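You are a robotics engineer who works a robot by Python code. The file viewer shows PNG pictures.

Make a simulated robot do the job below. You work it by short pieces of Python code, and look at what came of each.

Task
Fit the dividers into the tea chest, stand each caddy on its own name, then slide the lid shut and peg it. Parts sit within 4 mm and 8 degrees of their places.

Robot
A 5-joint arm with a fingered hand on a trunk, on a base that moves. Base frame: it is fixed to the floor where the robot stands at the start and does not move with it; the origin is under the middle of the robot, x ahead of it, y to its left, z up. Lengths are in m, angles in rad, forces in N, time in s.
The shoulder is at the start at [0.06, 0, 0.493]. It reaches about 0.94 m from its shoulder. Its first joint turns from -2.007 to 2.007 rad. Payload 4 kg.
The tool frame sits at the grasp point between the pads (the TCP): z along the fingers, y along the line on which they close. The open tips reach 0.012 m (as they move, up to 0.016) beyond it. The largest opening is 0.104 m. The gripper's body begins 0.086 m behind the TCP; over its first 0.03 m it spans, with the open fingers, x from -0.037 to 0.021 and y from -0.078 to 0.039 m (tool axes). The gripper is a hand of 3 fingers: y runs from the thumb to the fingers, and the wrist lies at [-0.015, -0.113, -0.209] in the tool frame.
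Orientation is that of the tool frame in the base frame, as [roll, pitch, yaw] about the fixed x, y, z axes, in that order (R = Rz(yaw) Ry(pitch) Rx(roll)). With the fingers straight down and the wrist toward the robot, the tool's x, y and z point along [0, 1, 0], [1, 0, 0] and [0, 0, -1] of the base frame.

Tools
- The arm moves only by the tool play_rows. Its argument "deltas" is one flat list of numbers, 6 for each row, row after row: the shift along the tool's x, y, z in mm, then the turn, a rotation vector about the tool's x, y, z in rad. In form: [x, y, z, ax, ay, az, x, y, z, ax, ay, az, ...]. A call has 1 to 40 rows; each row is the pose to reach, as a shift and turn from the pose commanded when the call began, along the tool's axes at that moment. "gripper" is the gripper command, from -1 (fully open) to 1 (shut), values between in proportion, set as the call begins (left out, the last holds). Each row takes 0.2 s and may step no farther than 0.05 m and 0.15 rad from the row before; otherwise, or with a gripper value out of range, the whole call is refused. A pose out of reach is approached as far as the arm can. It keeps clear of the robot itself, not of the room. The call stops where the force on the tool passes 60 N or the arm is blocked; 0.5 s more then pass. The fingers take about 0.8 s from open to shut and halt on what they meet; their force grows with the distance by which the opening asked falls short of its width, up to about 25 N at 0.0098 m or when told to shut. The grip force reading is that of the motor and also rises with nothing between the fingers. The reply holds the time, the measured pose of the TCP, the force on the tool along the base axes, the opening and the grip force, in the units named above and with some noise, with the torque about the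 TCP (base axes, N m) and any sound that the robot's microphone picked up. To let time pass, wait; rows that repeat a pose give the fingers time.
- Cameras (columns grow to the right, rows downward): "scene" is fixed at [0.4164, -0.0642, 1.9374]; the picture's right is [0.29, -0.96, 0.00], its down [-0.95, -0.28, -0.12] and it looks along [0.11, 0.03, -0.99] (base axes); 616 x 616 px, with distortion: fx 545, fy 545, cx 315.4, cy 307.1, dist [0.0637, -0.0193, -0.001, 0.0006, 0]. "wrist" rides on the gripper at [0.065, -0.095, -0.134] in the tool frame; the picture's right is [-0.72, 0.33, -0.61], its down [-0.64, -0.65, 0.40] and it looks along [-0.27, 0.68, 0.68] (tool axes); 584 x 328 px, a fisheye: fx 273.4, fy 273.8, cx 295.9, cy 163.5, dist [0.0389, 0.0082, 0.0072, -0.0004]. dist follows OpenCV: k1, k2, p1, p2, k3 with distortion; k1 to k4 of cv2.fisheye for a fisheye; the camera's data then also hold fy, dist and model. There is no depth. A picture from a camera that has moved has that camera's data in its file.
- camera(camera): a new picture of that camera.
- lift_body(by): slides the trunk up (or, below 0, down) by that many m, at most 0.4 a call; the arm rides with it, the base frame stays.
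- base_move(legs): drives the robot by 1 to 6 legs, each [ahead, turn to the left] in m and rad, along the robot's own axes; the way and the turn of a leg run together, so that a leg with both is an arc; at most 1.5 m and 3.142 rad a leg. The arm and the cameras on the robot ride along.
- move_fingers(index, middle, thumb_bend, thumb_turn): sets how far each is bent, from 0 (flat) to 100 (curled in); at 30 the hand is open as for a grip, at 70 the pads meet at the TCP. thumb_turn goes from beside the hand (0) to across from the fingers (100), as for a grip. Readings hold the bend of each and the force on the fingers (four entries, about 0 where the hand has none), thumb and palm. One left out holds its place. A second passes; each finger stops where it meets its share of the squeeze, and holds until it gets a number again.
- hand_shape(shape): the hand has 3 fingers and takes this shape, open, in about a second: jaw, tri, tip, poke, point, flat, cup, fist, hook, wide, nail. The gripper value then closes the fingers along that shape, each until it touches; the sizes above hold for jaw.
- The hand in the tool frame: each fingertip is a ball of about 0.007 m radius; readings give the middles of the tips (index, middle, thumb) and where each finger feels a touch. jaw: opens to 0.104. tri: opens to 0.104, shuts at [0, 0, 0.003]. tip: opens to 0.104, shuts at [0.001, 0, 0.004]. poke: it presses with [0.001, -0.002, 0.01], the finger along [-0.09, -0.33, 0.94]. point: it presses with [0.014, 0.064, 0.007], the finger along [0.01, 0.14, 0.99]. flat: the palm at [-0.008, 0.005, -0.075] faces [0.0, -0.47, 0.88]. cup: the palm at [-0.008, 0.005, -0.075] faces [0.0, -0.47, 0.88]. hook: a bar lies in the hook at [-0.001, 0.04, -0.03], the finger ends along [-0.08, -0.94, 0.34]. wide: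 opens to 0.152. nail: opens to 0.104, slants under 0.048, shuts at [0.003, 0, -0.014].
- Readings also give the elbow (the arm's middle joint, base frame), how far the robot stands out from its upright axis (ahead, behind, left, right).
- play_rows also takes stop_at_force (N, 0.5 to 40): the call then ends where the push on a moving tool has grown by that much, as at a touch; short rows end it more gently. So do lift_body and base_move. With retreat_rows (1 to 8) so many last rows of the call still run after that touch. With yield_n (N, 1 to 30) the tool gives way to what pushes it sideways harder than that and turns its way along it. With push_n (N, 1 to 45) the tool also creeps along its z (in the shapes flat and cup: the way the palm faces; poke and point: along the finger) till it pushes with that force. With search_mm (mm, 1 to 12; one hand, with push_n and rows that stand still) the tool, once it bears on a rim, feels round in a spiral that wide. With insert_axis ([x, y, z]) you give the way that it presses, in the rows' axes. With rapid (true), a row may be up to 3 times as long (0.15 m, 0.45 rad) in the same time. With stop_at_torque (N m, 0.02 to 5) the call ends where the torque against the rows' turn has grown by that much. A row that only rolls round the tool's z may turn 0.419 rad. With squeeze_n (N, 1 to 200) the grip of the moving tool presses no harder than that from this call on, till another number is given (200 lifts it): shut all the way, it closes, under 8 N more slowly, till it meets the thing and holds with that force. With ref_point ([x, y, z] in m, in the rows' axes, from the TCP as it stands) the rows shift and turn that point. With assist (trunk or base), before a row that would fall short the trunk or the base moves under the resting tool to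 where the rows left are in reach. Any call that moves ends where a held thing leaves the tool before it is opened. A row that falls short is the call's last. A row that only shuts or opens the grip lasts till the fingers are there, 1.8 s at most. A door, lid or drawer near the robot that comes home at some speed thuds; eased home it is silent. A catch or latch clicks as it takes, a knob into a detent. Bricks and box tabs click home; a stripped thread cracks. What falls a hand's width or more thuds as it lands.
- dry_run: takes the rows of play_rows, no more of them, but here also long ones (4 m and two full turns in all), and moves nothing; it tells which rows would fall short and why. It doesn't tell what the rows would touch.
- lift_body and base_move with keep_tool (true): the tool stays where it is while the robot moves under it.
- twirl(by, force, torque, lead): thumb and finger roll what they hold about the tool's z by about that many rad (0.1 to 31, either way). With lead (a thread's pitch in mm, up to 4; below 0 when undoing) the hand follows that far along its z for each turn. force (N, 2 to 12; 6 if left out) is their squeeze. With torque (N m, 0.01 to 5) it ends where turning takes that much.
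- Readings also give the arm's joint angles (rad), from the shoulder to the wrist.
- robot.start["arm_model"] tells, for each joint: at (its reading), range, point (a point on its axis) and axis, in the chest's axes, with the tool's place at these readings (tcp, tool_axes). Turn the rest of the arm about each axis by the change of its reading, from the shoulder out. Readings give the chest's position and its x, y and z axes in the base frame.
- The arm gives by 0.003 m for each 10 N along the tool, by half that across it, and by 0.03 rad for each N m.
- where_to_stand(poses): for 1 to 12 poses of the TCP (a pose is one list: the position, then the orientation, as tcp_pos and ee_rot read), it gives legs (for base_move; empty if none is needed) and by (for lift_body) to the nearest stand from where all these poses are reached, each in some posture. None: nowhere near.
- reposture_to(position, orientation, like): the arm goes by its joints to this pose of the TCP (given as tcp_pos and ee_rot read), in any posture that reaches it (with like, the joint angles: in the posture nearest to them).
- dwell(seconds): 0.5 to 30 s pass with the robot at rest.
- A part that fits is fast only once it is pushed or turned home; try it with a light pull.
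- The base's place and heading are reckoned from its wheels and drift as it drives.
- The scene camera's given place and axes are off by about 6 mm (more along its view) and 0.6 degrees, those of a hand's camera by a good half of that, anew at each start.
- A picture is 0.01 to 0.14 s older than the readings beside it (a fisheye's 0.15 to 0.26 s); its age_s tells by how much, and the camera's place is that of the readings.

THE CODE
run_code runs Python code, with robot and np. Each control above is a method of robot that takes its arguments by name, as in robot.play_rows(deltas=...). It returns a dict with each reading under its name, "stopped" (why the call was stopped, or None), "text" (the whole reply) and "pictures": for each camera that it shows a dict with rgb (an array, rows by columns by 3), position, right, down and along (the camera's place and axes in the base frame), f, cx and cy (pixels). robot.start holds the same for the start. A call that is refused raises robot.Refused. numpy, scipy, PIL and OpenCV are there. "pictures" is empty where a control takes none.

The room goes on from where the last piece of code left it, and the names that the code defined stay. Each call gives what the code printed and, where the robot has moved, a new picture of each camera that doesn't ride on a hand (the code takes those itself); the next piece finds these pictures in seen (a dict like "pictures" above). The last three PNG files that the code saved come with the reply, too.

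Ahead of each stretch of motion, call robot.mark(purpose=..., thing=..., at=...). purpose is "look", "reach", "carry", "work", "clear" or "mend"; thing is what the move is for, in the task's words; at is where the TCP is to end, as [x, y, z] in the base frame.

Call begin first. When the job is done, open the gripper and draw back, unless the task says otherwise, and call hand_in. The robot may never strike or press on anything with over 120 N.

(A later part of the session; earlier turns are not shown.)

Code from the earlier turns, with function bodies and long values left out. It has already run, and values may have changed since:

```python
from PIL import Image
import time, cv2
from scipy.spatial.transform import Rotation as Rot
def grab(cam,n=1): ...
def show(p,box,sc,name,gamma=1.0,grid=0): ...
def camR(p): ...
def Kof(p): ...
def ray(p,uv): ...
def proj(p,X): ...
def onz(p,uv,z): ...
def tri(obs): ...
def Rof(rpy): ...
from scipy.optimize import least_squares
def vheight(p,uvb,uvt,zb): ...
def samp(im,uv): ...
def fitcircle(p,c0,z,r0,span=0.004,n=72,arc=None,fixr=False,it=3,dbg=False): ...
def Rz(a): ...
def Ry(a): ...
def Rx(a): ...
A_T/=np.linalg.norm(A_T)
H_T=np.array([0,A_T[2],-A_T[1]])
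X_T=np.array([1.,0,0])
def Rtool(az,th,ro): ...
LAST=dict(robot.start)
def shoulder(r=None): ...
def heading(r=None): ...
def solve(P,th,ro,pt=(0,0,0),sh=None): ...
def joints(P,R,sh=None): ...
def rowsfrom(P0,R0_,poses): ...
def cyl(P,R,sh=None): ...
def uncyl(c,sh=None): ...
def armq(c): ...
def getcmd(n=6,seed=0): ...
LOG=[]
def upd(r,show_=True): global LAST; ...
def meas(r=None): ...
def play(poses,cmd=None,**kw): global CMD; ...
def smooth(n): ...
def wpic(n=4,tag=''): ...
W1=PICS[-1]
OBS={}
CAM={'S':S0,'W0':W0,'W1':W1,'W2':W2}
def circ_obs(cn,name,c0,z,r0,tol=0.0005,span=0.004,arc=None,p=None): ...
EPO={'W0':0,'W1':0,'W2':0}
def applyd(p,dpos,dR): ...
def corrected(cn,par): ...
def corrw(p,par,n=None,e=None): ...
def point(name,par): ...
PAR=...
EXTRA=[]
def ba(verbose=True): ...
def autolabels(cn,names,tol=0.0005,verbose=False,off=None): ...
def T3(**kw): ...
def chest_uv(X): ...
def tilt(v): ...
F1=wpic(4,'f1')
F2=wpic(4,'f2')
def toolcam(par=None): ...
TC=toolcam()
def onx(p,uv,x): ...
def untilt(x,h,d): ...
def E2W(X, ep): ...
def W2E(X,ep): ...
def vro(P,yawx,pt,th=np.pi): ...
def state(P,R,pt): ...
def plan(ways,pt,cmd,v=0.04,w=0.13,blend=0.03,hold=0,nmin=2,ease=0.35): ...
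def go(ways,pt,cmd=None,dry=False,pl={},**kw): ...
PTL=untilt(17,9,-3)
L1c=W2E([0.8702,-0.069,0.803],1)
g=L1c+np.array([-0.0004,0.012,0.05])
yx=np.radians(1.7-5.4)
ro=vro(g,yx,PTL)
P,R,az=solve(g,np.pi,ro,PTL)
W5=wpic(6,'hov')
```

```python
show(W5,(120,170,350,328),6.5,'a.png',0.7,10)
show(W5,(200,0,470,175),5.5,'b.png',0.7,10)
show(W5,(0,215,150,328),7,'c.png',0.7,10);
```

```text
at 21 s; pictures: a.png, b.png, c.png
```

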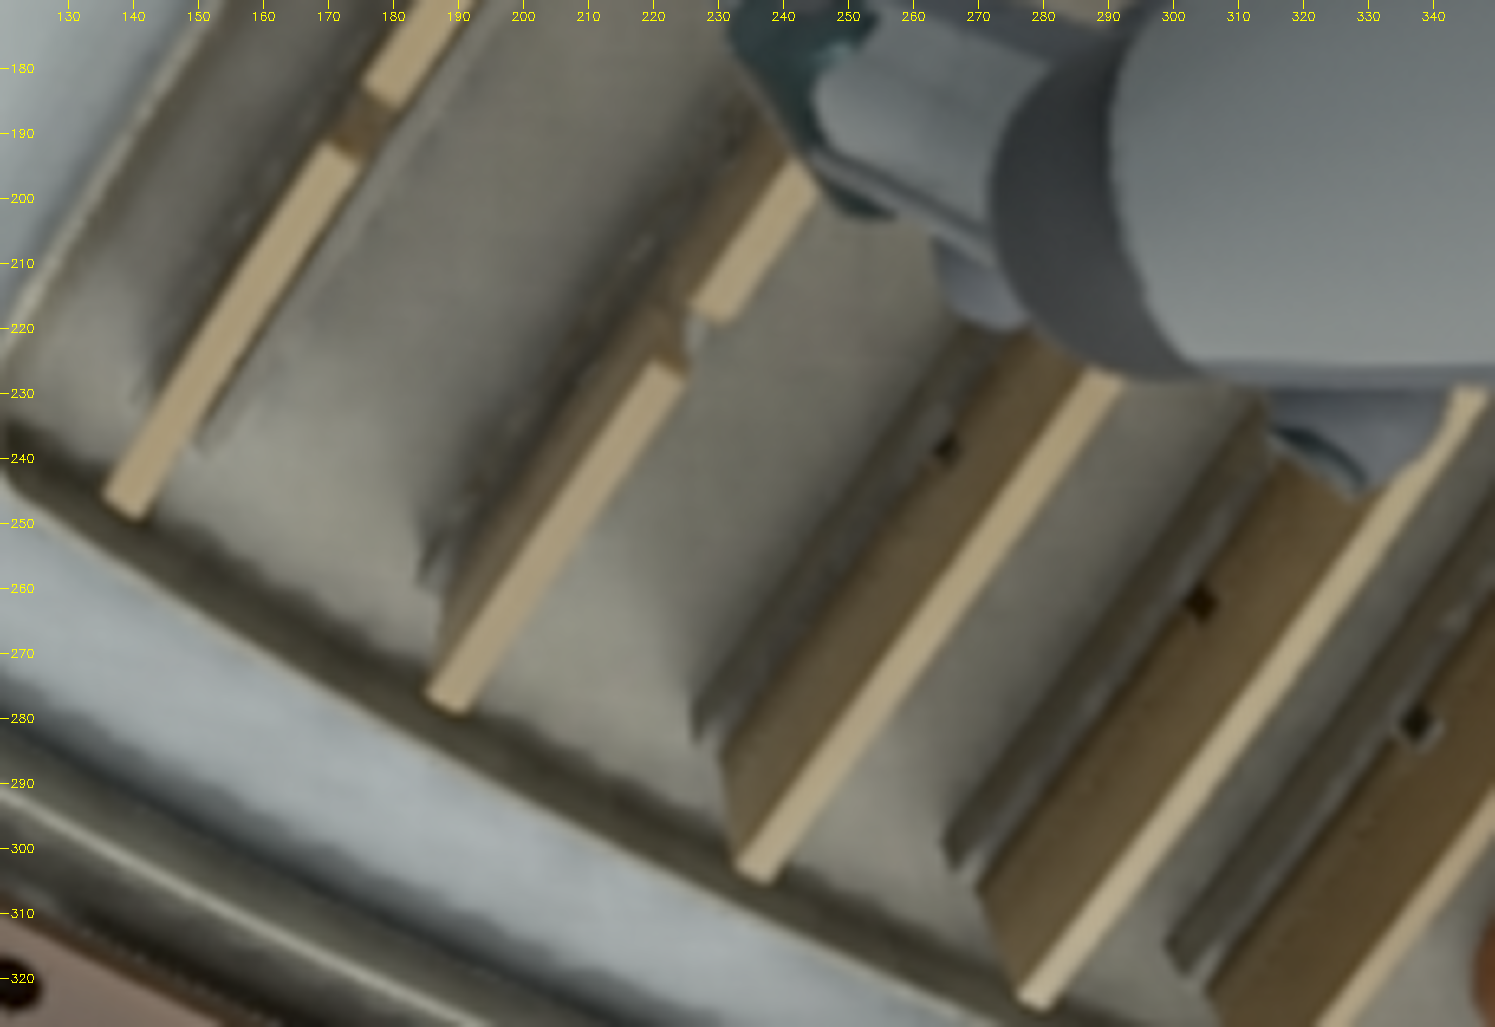

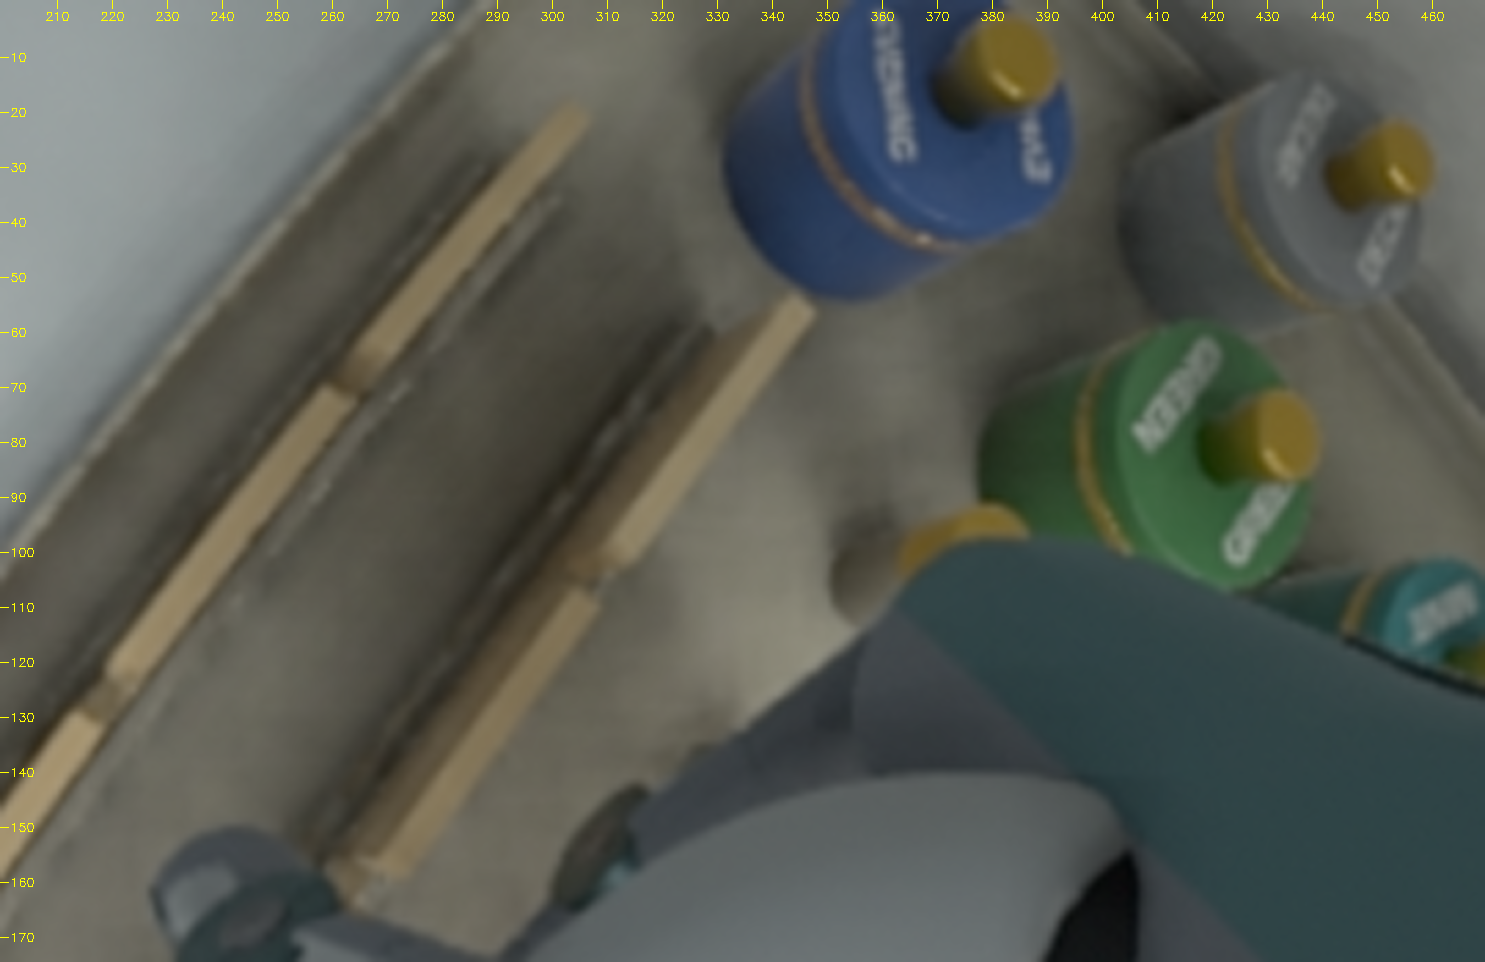

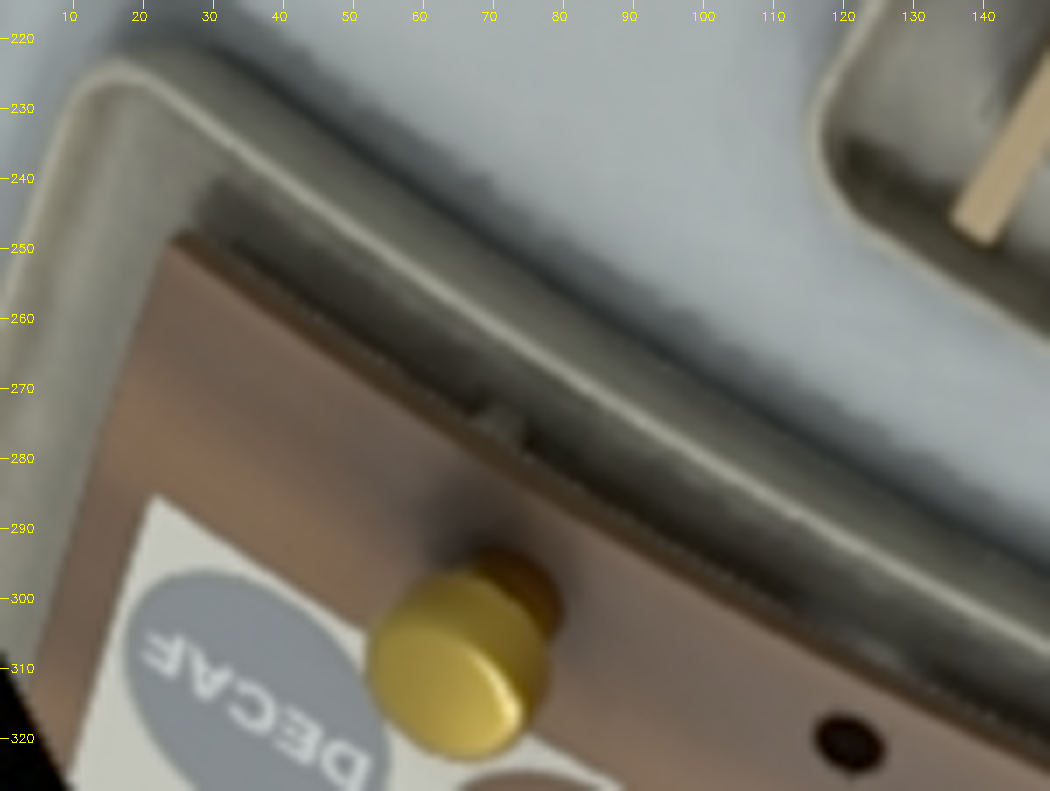

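```python
CAM['W5']=W5; EPO['W5']=1
def addobs(d):
    for n,o in d.items():
        for c,uv in o.items(): OBS[c,n]=np.array(uv,float)
addobs(dict(L2l=dict(S=(335.2,131.7),W4=(220.3,183),W1=(284,107.3),W5=(137.6,247.4)),L1l=dict(S=(329.3,151.8),W4=(210.5,197),W1=(277.5,114.8),W5=(187.5,278)),
 S1l=dict(S=(323.6,171.5),W4=(199,214),W1=(271.3,124.8),W5=(235.2,304.2)),S2l=dict(S=(317.8,191.6),W4=(187,233.3),W1=(263.5,136.3),W5=(278.2,324)),S3l=dict(S=(311.8,212.1),W4=(173.3,254.5),W1=(254,150.3)),
 S1r=dict(S=(401.5,191.7),W4=(272.3,268.7)),S2r=dict(S=(395.8,212.2),W4=(265.8,288.5)),S3r=dict(S=(390.2,232.7),W4=(259,311)),
 L2r=dict(S=(438,157.8),W5=(304.7,19.3)),L1r=dict(S=(432.5,178.3),W5=(345.6,54.8)),
 hole=dict(S=(291.8,134.4),W4=(173.5,164.5),W5=(120.8,320.8)),knobL=dict(S=(293.9,107.8),W4=(187.3,143),W1=(250,70.5),W5=(63.8,313)),
 labc=dict(S=(290.5,86.5),W4=(187.5,130),W5=(22,285.5)),
 k_grey=dict(W5=(454.6,28),W4=(336.3,314)),k_green=dict(S=(442,213.2),W5=(433,78),W4=(312.5,301)),k_blue=dict(S=(457.3,180.2),W5=(384.3,9.5)),
 k_orange=dict(S=(318,245.8),W4=(175.3,303.8),W1=(267,187)),k_pink=dict(S=(308.6,281.6),W1=(249.3,233.2)),hasp=dict(S=(200.8,294.4),W1=(29.6,136.7)),peg=dict(S=(421.2,199.5),W4=(289.5,282))))
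TIPOBS=[(robot.start['fingertips'][0],(300.7,153.6)),(robot.start['fingertips'][1],(315.8,167.8)),(W1['tips'][0],(279.3,195.6)),(W1['tips'][1],(297.5,210.7))]
EXTRA.append(lambda par:((proj(toolcam(par),[a for a,b in TIPOBS])-np.array([b for a,b in TIPOBS]))/1.5).ravel())
sd=ba()
for k in PAR:
    if k[0]=='p': print(k,W2E(PAR[k],1),sd[k])
print(EXTRA[1](PAR)*1.5)
C={c:corrected(c,PAR) for c in CAM}
z=PAR['pL1l'][2]
print('thick',np.linalg.norm(np.diff(onz(C['W5'],[(184.8,276.3),(190.3,279.6)],z),axis=0)),'slot',np.linalg.norm(np.diff(onz(C['W5'],[(172.3,192.7),(177.8,184.5)],z),axis=0)))
```

```text
cost 46.14250677665655 345
S 44 rms 0.15 max 0.68 knobL 
W0 4 rms 0.1 max 0.23 k_red [ 0.0001  0.0003 -0.0001  0.0004  0.      0.0008]
W1 21 rms 0.27 max 0.76 L2l [-0.     -0.0018  0.0004 -0.0012 -0.0008 -0.0037]
W2 20 rms 0.09 max 0.31 ch_evening [-0.0002  0.0013  0.0001  0.001   0.0017  0.0022]
W3 14 rms 0.06 max 0.14 lid_rose [ 0.0006 -0.0005 -0.0002 -0.0014 -0.0004  0.    ]
W4 27 rms 0.21 max 0.68 k_grey [-0.0004  0.0004  0.0008  0.0003 -0.0011  0.0011]
W5 12 rms 0.17 max 0.42 k_grey [-0.0001  0.     -0.0012  0.0002 -0.     -0.0012]
S [ 0.0006  0.0014 -0.0005 -0.0019  0.0066 -0.0007] +- [0.0027 0.0027 0.0024 0.0023 0.0023 0.0025]
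M [ 0.0043  0.0005  0.0052  0.0013  0.0002 -0.0013] +- [0.0006 0.0006 0.0009 0.0019 0.0018 0.0016]
CH [0.5982 0.2088 0.7711 0.0604 0.057 ] +- [0.001  0.0012 0.0012 0.0027 0.0002]
LID [0.8866 0.2382 0.7787 1.6389 0.0529] +- [0.0015 0.0016 0.0013 0.0027 0.0001]
E1 [-0.0001  0.001  -0.0005] +- [0.0009 0.0015 0.0019]
pcorner [ 0.4402 -0.3389  0.7579] [0.0015 0.0015 0.0025]
pk_grey [ 0.8068 -0.296   0.8247] [0.0014 0.0014 0.0013]
pk_red [ 0.5538 -0.287   0.8237] [0.0016 0.0012 0.0019]
pk_yel [ 0.6436 -0.271   0.8233] [0.0017 0.0012 0.0019]
pL1l [0.8704 0.0408 0.8027] [0.0012 0.0013 0.0012]
pL1r [ 0.8749 -0.1867  0.8045] [0.0013 0.0016 0.002 ]
pL2l [0.9166 0.0412 0.8027] [0.0013 0.0014 0.0013]
pL2r [ 0.9211 -0.1857  0.8049] [0.0014 0.0017 0.0023]
pS1l [0.824  0.0403 0.8033] [0.0012 0.0013 0.0011]
pS1r [ 0.8304 -0.1325  0.7991] [0.002  0.0016 0.0029]
pS2l [0.7781 0.0395 0.8034] [0.0011 0.0012 0.0011]
pS2r [ 0.7841 -0.1329  0.7996] [0.0018 0.0015 0.0029]
pS3l [0.7323 0.0391 0.8028] [0.0016 0.0012 0.0019]
pS3r [ 0.7373 -0.1338  0.8007] [0.0017 0.0015 0.0029]
phasp [0.4932 0.2016 0.8409] [0.0013 0.0017 0.0025]
phole [0.8948 0.1341 0.7763] [0.0013 0.0016 0.0014]
pk_blue [ 0.877  -0.2354  0.8268] [0.0014 0.0017 0.0017]
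pk_green [ 0.8011 -0.2245  0.8253] [0.0013 0.0014 0.0013]
pk_orange [0.6615 0.0038 0.8249] [0.0013 0.0011 0.0016]
pk_pink [0.5834 0.0006 0.8256] [0.0014 0.0011 0.0018]
pknobL [0.9436 0.1442 0.7983] [0.0015 0.0017 0.0013]
plabc [0.9967 0.168  0.7775] [0.0017 0.0019 0.0016]
ppeg [ 0.8251 -0.1768  0.8023] [0.0019 0.0016 0.0028]
[-0.2686  1.0662 -0.3825  1.0653 -0.4964 -1.0065 -0.0463  0.3946]
thick 0.005235905973586316 slot 0.007579919990941356
at 21 s; pictures: none, as the robot has not moved
```

```python
upd(robot.move_fingers(index=74,middle=100,thumb_turn=62))
print(tilt(LAST['fingertips']))
TC=toolcam()
W6=wpic(6,'hov2'); W6['cmd']=CMD
show(W6,(200,100,420,280),4,'a.png',0.6,10);
```

```text
stop: None | t 21.8 tcp [0.8519, -0.0483, 0.8502] [-2.498, -0.002, -0.065] F [0.7, 0.0, -0.3] T [0.0, 0.02, 0.0] w 0.0213 gf 0.0
   bend [74.0, 99.0, 85.0, 76.0] ff [0.0, 0.0, 0.0, 0.0, 0.0, 0.1] tips [[0.0063, -0.0027, -0.0029], [-0.009, -0.0077, -0.0566], [0.0396, 0.0053, -0.0088]] q [0.127, 1.009, 0.0, 0.967, 0.0, 1.164, 1.506] chest [0.1322, 0.0008, 1.0408]
    {'mean force': [-0.2, 0.26, 0.28]}
[[  6.3     -0.411   -3.9409]
 [ -9.      27.9137 -49.8365]
 [ 39.6      9.5288  -3.8383]]
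at 22 s; pictures: scene, a.png
```

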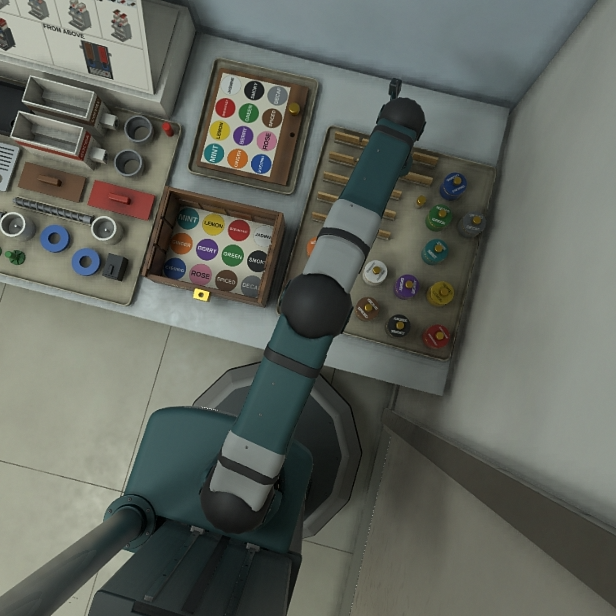

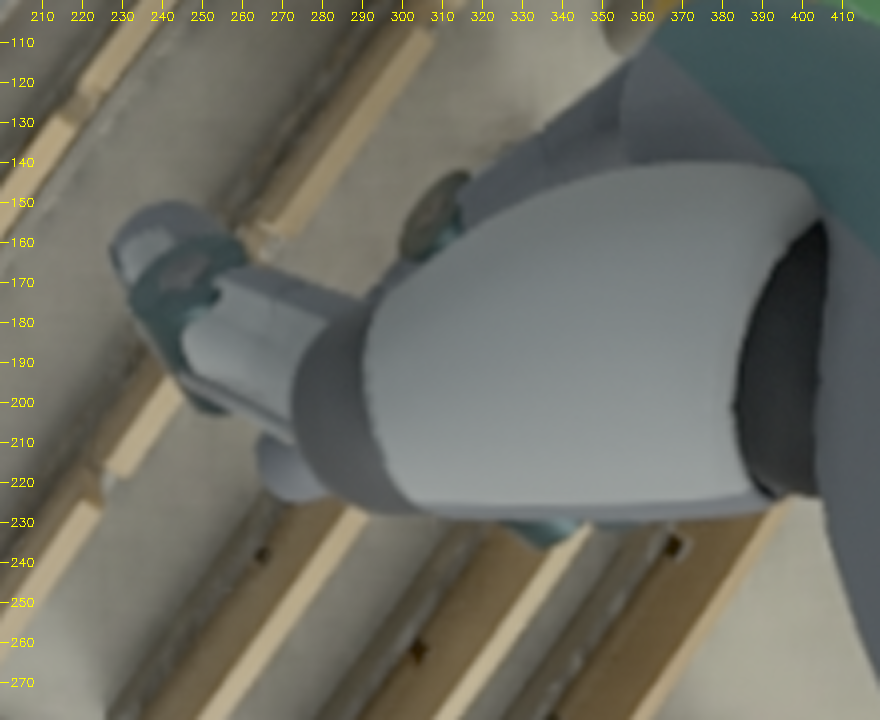

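```python
def line_in_tool(p,uvs,z,Ptrue,Rtrue):
    cam=applyd(TC,Ptrue+Rtrue@TC['position'],Rtrue); X=onz(cam,uvs,z); return X
Pc,Rc=CMD
X=line_in_tool(W5,[(187.5,278),(345.6,54.8)],0.8032,Pc,Rc); print(X,tilt((X-Pc)@Rc),np.linalg.norm(X[0]-X[1]))
cen=X.mean(0); t_=(X[0]-X[1])/np.linalg.norm(X[0]-X[1]); yawn=np.arctan2(-t_[0],t_[1]); print(cen,np.degrees(yawn))
yx=yawn-np.radians(5.0)
n_=np.array([np.cos(yawn),np.sin(yawn),0])
PTL=untilt(16.3,9.5,-3.8)
gp=cen+t_*0.012; gp[2]=0.8032-0.0075
ro=vro(gp,yx,PTL)
up=gp-n_*0.002+[0,0,0.02]; 
robot.mark(purpose='reach',thing='long divider',at=list(solve(gp,np.pi,ro,PTL)[0]))
go([[*up,np.pi,ro],[*(gp-n_*0.0012+[0,0,0.004]),np.pi,ro],[*(gp-n_*0.0005),np.pi,ro]],PTL,pl=dict(v=0.012,blend=0.004,hold=1),stop_at_force=6)
print(CMD[0])
W7=wpic(4,'down'); show(W7,(150,30,420,310),4,'a.png',0.6,10);
```

```text
[[ 0.8693  0.0406  0.8032]
 [ 0.8737 -0.1875  0.8032]] [[ 10.5192 -89.3681  46.8   ]
 [ 29.6555 137.9495  46.8   ]] 0.2281216012576316
[ 0.8715 -0.0735  0.8032] 1.1119786203605266
stop: None | t 24.5 tcp [0.8534, -0.0507, 0.792] [-2.498, -0.001, -0.064] F [0.8, -0.4, -0.3] T [-0.03, 0.04, 0.01] w 0.0213 gf 0.0
   bend [74.0, 100.0, 85.0, 76.0] ff [0.0, 0.0, 0.0, 0.0, 0.0, 0.0] tips [[0.0063, -0.0027, -0.0029], [-0.0087, -0.0072, -0.0575], [0.0396, 0.0053, -0.0088]] q [0.133, 1.103, 0.0, 0.958, 0.0, 1.08, 1.501] chest [0.1322, 0.0007, 1.0408]
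    {"joints allow a turn about the tool's z of": [0.175, 0.0]}
[ 0.8552 -0.0509  0.7919]
at 25 s; pictures: scene, a.png
```

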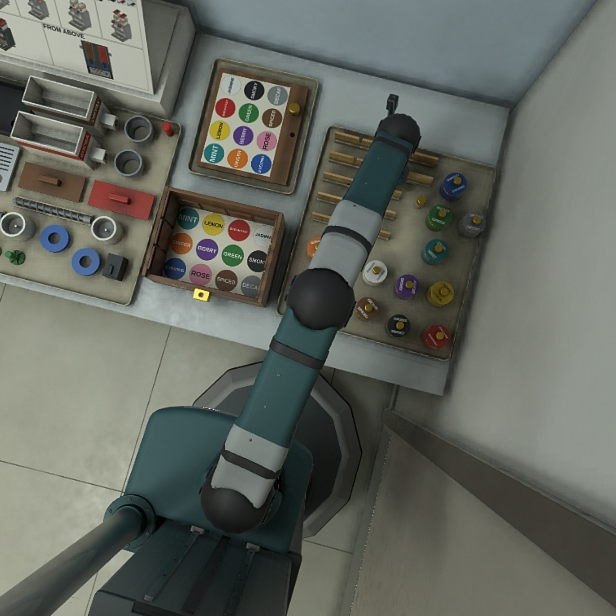

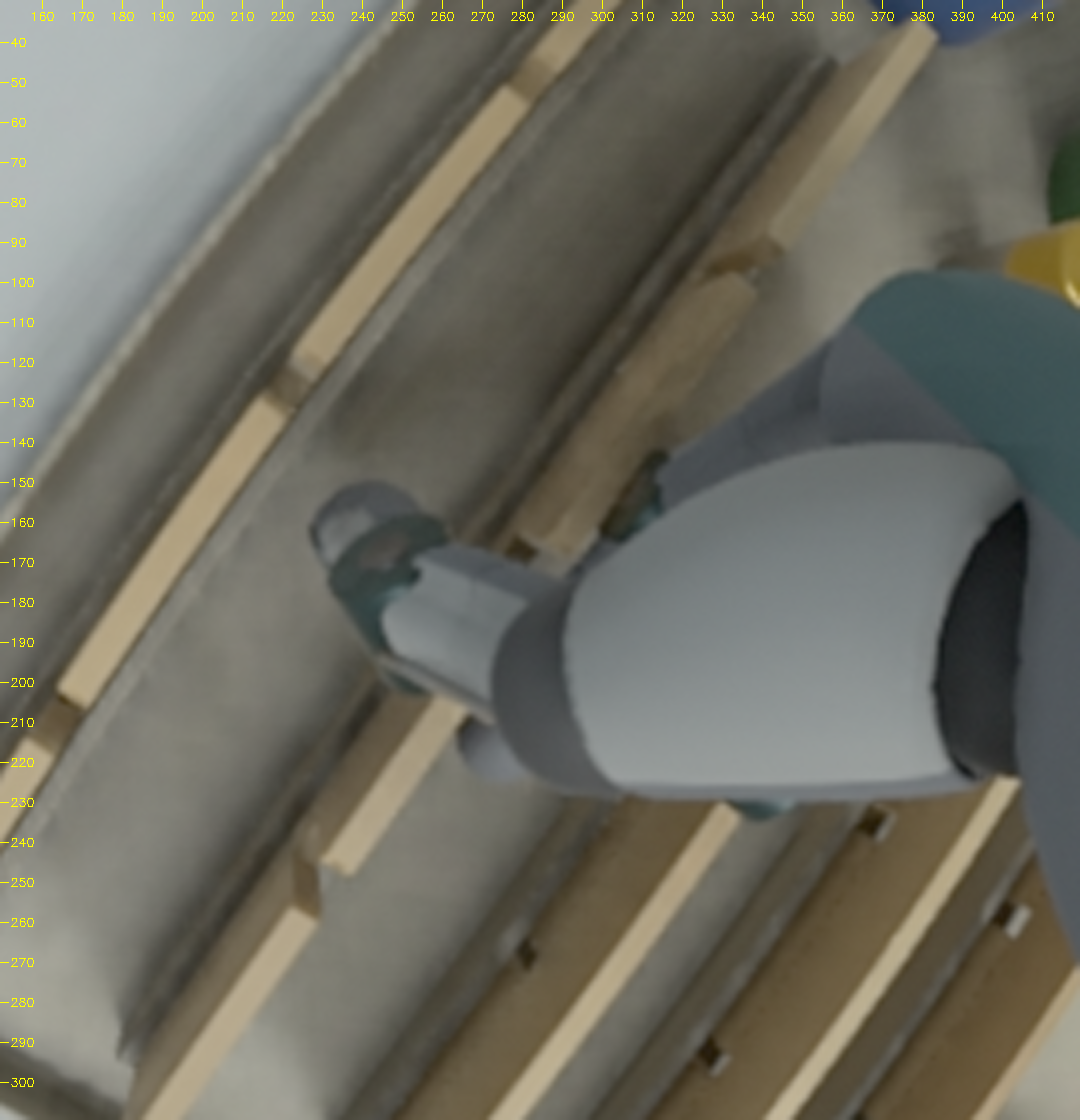

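```python
upd(robot.move_fingers(thumb_bend=78,thumb_turn=90))
print(tilt(LAST['fingertips'])); print(LAST['text'])
W8=wpic(4,'grip'); show(W8,(150,30,420,310),4,'a.png',0.6,10);
```

```text
stop: None | t 25.8 tcp [0.855, -0.0508, 0.7924] [-2.497, 0.001, -0.082] F [1.6, -1.7, 0.5] T [-0.05, 0.11, -0.45] w 0.0041 gf 19.7
   bend [74.0, 100.0, 80.0, 93.0] ff [20.0, 0.0, 0.1, 0.1, 19.9, 0.1] tips [[0.0048, -0.0029, -0.002], [-0.0087, -0.0072, -0.0575], [0.0227, 0.0046, -0.0056]] q [0.133, 1.103, 0.0, 0.955, 0.0, 1.084, 1.518] chest [0.1324, 0.0007, 1.0408]
    {'mean force': [0.95, -0.25, 0.21], 'touch': [[0.0132, 0.0235, -0.0322], None, [0.0158, -0.0027, -0.0137]]}
[[  4.8     -1.1124  -3.3425]
 [ -8.7     28.8547 -50.2543]
 [ 22.7      7.0439  -1.7039]]
clock: 25.8
tcp_pos: [0.855, -0.0508, 0.7924]
ee_rot: [-2.497, 0.001, -0.082]
wrist_force: [1.6, -1.7, 0.5]
mean force: [0.95, -0.25, 0.21]
torque: [-0.05, 0.11, -0.45]
grip_width: 0.0041
finger_force: 19.7
shape: fingers
bend: [74.0, 100.0, 80.0, 93.0]
finger forces: [20.0, 0.0, 0.1, 0.1, 19.9, 0.1]
fingertips: [[0.0048, -0.0029, -0.002], [-0.0087, -0.0072, -0.0575], [0.0227, 0.0046, -0.0056]]
touch: [[0.0132, 0.0235, -0.0322], -, [0.0158, -0.0027, -0.0137]]
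joint angles: [0.133, 1.103, 0.0, 0.955, 0.0, 1.084, 1.518]
elbow: [0.5094, -0.0404, 1.1625]
trunk travel left (down, up): [-0.557, 0.433]
robot x, y, heading: [0.1301, 0.0016, 0.001]
stands out: [0.806, 0.286, 0.326, 0.326]
chest position: [0.1324, 0.0007, 1.0408]
chest axes: [[1.0, 0.0, -0.0002], [0.0, 1.0, 0.0], [0.0002, 0.0, 1.0]]
at 26 s; pictures: scene, a.png
```

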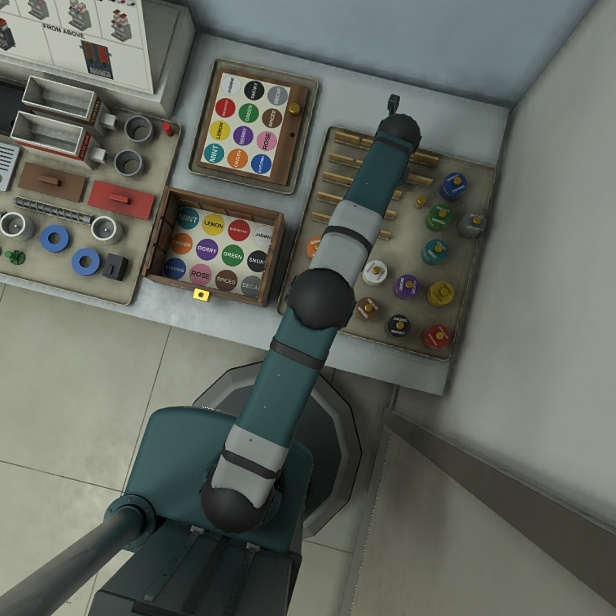

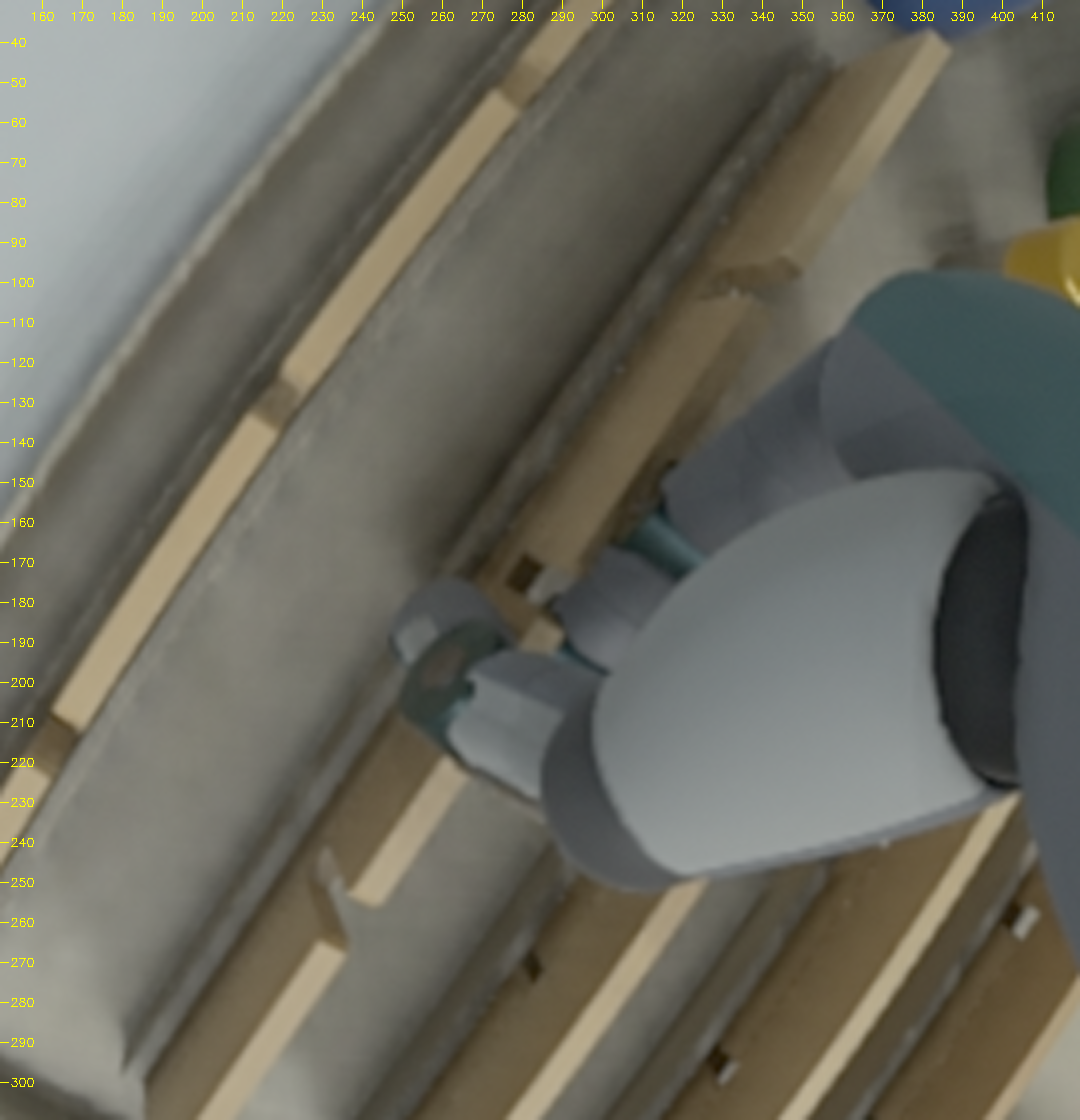

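```python
PTL=untilt(13.3,7,-3.8)
cmd=getcmd()[:2]; s0=state(*cmd,PTL); print(cmd[0],s0)
a=s0+np.r_[n_*0.003+[0,0,0.003],0,np.radians(2.0)]
b=a+np.r_[0,0,0.075,0,0]
robot.mark(purpose='carry',thing='long divider',at=list(solve(b[:3],b[3],b[4],PTL)[0]))
go([a,b],PTL,cmd=cmd,pl=dict(v=0.014,blend=0.004,hold=1,ease=0.15))
print(tilt(LAST['fingertips'])); print([None if t is None else tilt(t) for t in LAST.get('touch',[])])
W9=wpic(6,'lift'); W9['cmd']=CMD; show(W9,(130,10,430,328),4,'a.png',0.6,10);
```

```text
[ 0.8547 -0.0505  0.7923] [ 0.8675 -0.0583  0.7961  3.1417  1.507 ]
stop: None | t 27.9 tcp [0.859, -0.0507, 0.871] [-2.495, 0.005, -0.095] F [-1.1, -0.7, 0.4] T [-0.03, 0.01, 0.0] w 0.0021 gf 15.6
   bend [73.0, 100.0, 85.0, 93.0] ff [15.7, 0.1, 0.0, 0.0, 15.7, 0.1] tips [[0.0052, -0.0014, -0.0007], [-0.0087, -0.0072, -0.0575], [0.0205, 0.0029, -0.0059]] q [0.131, 1.011, 0.0, 0.904, 0.0, 1.23, 1.538] chest [0.1323, 0.0008, 1.0408]
    {'touch': [[0.0087, -0.0022, -0.0006], None, [0.0146, 0.0016, -0.0072]], "joints allow a turn about the tool's z of": [0.175, -0.175]}
[[  5.2     -0.6968  -1.4016]
 [ -8.7     28.8547 -50.2543]
 [ 20.5      5.8668  -2.9666]]
[array([[ 8.7   , -1.3959, -1.8032]]), None, array([[14.6   ,  5.6109, -4.7872]])]
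at 28 s; pictures: scene, a.png
```

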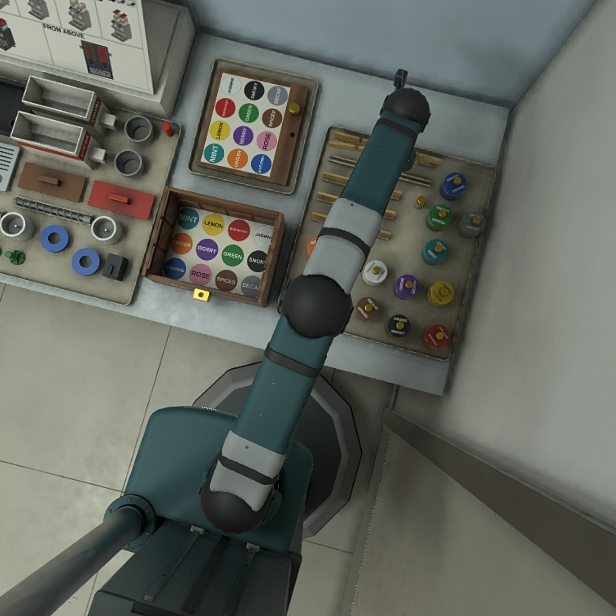

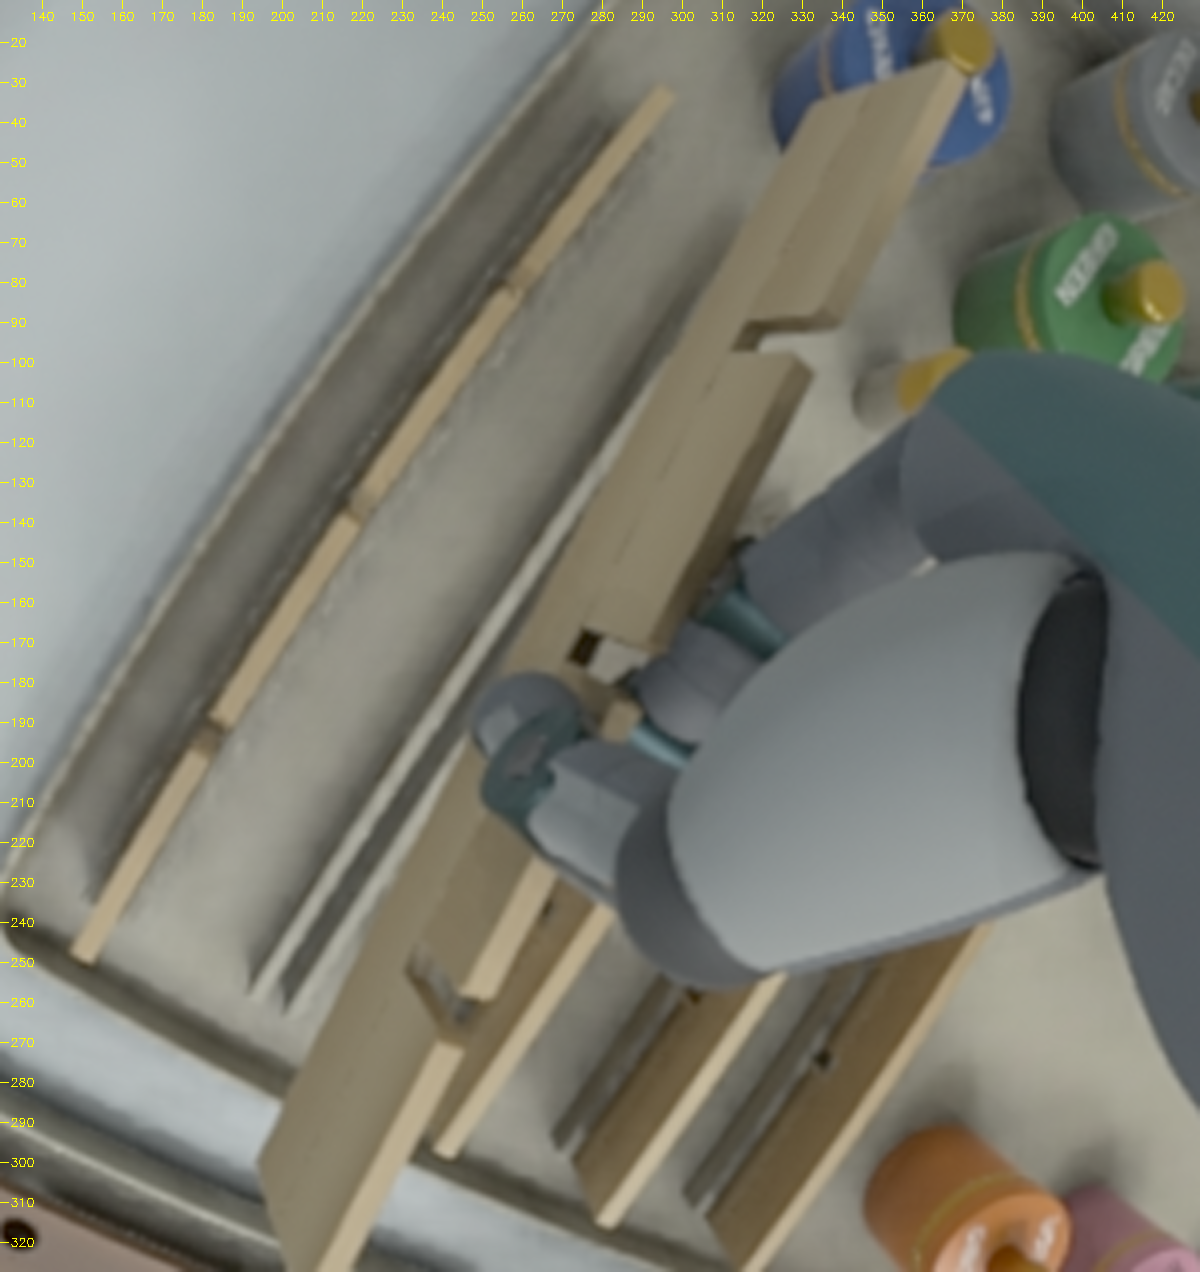

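```python
TT=np.c_[X_T,H_T,A_T]   # tilted->tool
def platepose(x):
    # x: cx,ch,cd (mm; top centre), yaw, tilt(about length), pitch(in plane); plate axes: n,l,d
    R=Rz(x[3])@Ry(x[4])@Rx(x[5]); return np.array(x[:3])/1000,R
def plate_pts(x,pts):
    c,R=platepose(x); return (c+np.array(pts)/1000@R.T)@TT.T
def fitplate(obs,x0,extra=None):
    f=lambda x:(proj(TC,plate_pts(x,[a for a,b in obs]))-np.array([b for a,b in obs])).ravel()
    s=least_squares(f,x0,loss='soft_l1',f_scale=0.7); sd=np.sqrt(np.diag(np.linalg.inv(s.jac.T@s.jac)))*0.5
    print('pos',s.x[:3],'deg',np.degrees(s.x[3:6]),'sd',sd[:3],np.degrees(sd[3:6]),'res',np.round(s.fun,1)); return s.x
def outline(L,H,slots,top,D=19,w=3.75):
    segs=[]
    for sx in (2.5,-2.5):
        pts=[(-L,0)]
        if top:
            for s in slots: pts+=[(s-w,0),(s-w,D),(s+w,D),(s+w,0)]
        pts+=[(L,0),(L,H)]
        if not top:
            for s in slots[::-1]: pts+=[(s+w,H),(s+w,H-D),(s-w,H-D),(s-w,H)]
        pts+=[(-L,H),(-L,0)]
        if sx<0: pts=[(-L,0),(L,0)]
        for a,b in zip(pts,pts[1:]): segs.append(((sx,*a),(sx,*b)))
    return segs
def overlay(p,cam,segs3,box,sc,name,gamma=0.6,cols=None):
    c=show(p,box,sc,None,gamma,10)
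    for i,(a,b) in enumerate(segs3):
        uv=proj(cam,np.linspace(a,b,16)); q=((uv-np.array(box[:2])+.5)*sc*16).astype(np.int32)
        cv2.polylines(c,[q],False,(255,0,0) if cols is None else cols[i],1,cv2.LINE_AA,4)
    Image.fromarray(c).save(name)
for H,D in [(38,19),(40,20),(36,18)]:
    obs=[((2.5,114,0),(367,25.3)),((-2.5,114,0),(371,29.5)),((2.5,114,H),(333,34.5)),((2.5,-114,H),(193.5,300)),((2.5,53.2,D),(312.5,97)),((2.5,60.7,D),(315.5,90.5)),((2.5,53.2,0),(327,97.5)),((-2.5,53.2,0),(332.7,103)),((-2.5,60.7,0),(339,91.5)),
     ((2.5,-60.7,D),(230.5,251)),((2.5,-60.7,0),(238,268)),((-2.5,-60.7,0),(244.8,271)),((-2.5,-53.2,0),(252,259.3))]
    x=fitplate(obs,[13,20,-11,-0.2,0.3,0])
    if H==38: x38=x
overlay(W9,TC,[plate_pts(x38,s) for s in outline(114,38,[-57,0,57],True)],(170,10,400,328),4.5,'a.png')
```

```text
pos [14.6998 20.944  -9.5182] deg [-12.4114  13.4503  -0.0298] sd [0.2088 0.2428 0.324 ] [0.1727 0.6191 0.2737] res [-0.5 -1.1  0.1 -0.4  0.2  0.8 -0.2 -0.2 -1.5  1.7  0.6 -1.2  0.6  0.5  0.5 -0.5 -0.5  0.9 -0.7  2.1  0.6 -0.2  0.9 -1.2 -0.8  0.1]
pos [ 14.9166  21.0992 -10.0526] deg [-12.1308  11.6773   0.4142] sd [0.1943 0.2417 0.3403] [0.1845 0.6299 0.3334] res [-0.5 -0.9  0.3 -0.2 -0.3  2.6  0.  -0.6 -1.6  2.1  0.5 -0.7  0.7  0.1  0.8 -0.8 -0.2  0.6 -0.7  1.9  0.3 -0.1  0.7 -0.9 -1.   0.3]
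pos [14.5751 20.8821 -8.9152] deg [-12.478   14.4     -0.2408] sd [0.2138 0.2527 0.3728] [0.1646 0.6976 0.2841] res [-0.6 -0.8 -0.  -0.1  1.2 -0.1 -0.2  0.6 -1.1  1.6  1.  -1.3  0.4  0.8  0.3 -0.2 -0.7  1.2 -0.6  2.4  0.6 -0.6  0.8 -1.6 -0.9 -0.2]
at 28 s; pictures: a.png
```

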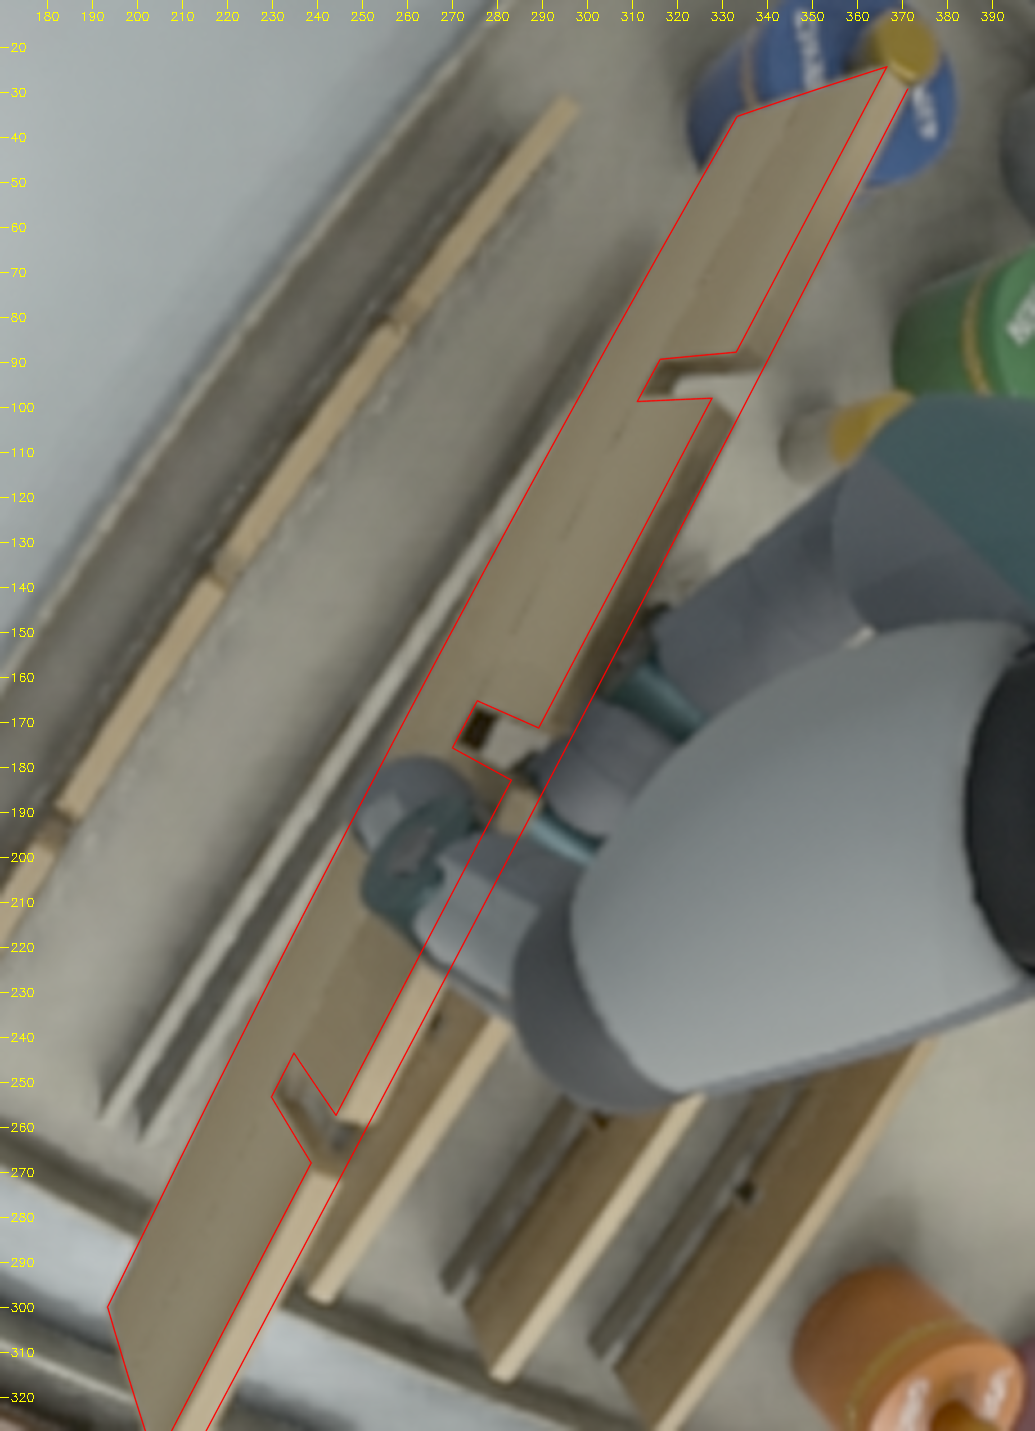

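```python
def touch(): return [None if t is None else np.round(tilt(t)[0],1) for t in LOG[-1].get('touch',[])]
robot.mark(purpose='carry',thing='long divider',at=list(CMD[0]))
upd(robot.move_fingers(index=75.3))
print(tilt(LAST['fingertips']),touch())
W10=wpic(6,'adj'); W10['cmd']=CMD
overlay(W10,TC,[plate_pts(x38,s) for s in outline(114,38,[-57,0,57],True)],(170,10,400,328),3.5,'a.png')
```

```text
stop: None | t 28.9 tcp [0.8591, -0.0508, 0.8708] [-2.495, 0.005, -0.095] F [0.4, 0.5, 0.0] T [0.01, -0.03, -0.01] w 0.0043 gf 15.1
   bend [75.0, 100.0, 75.0, 91.0] ff [15.0, 0.0, 0.1, 0.1, 15.0, 0.0] tips [[0.0047, -0.0047, -0.004], [-0.0085, -0.008, -0.0571], [0.0216, 0.0042, -0.0025]] q [0.131, 1.011, 0.0, 0.902, 0.0, 1.23, 1.538] chest [0.1323, 0.0008, 1.0408]
    {'mean force': [0.13, -0.26, 0.0], 'touch': [[0.0095, -0.0047, -0.0053], None, [0.0159, -0.0006, -0.0111]]}
[[  4.7     -1.3463  -6.0231]
 [ -8.5     27.975  -50.4163]
 [ 21.6      4.8588   0.5311]] [array([ 9.5, -0.6, -7.1]), None, array([15.9,  6.2, -9.2])]
at 29 s; pictures: scene, a.png
```

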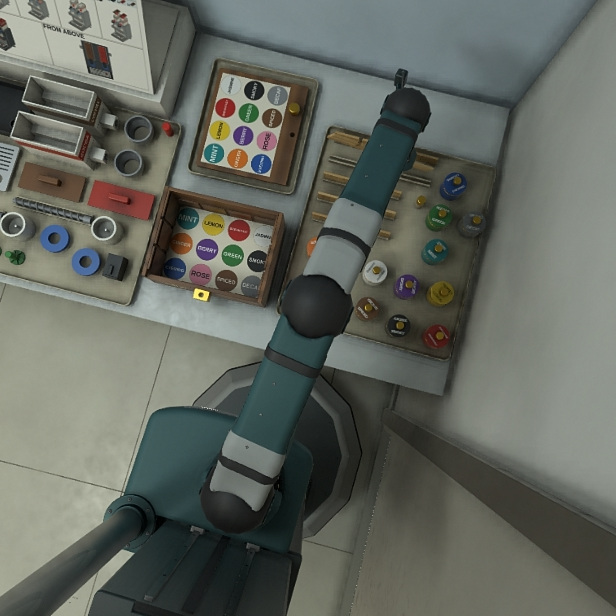

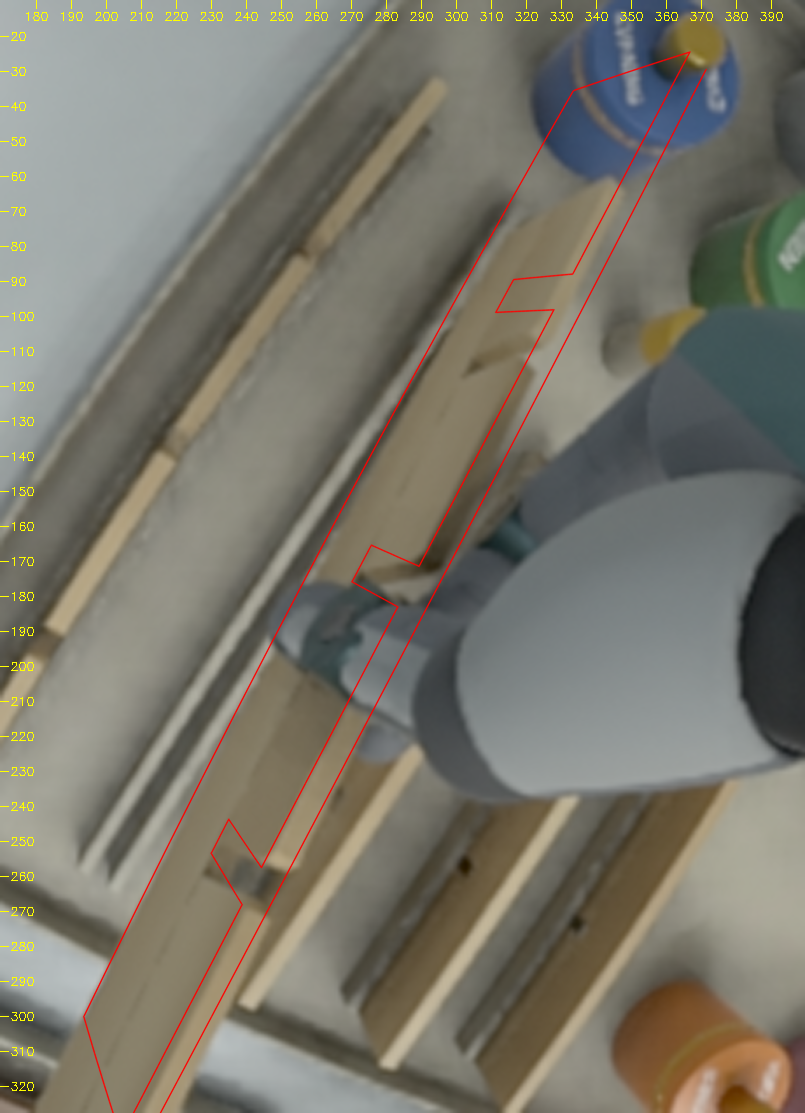

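```python
W10b=wpic(8,'adj'); 
show(W10b,(255,45,365,200),8,'a.png',0.7,10)
show(W10b,(165,170,300,328),7,'b.png',0.7,10)
S4=grab('scene',6); show(S4,(310,110,460,220),6,'c.png',0.7,10);
```

```text
at 29 s; pictures: a.png, b.png, c.png
```

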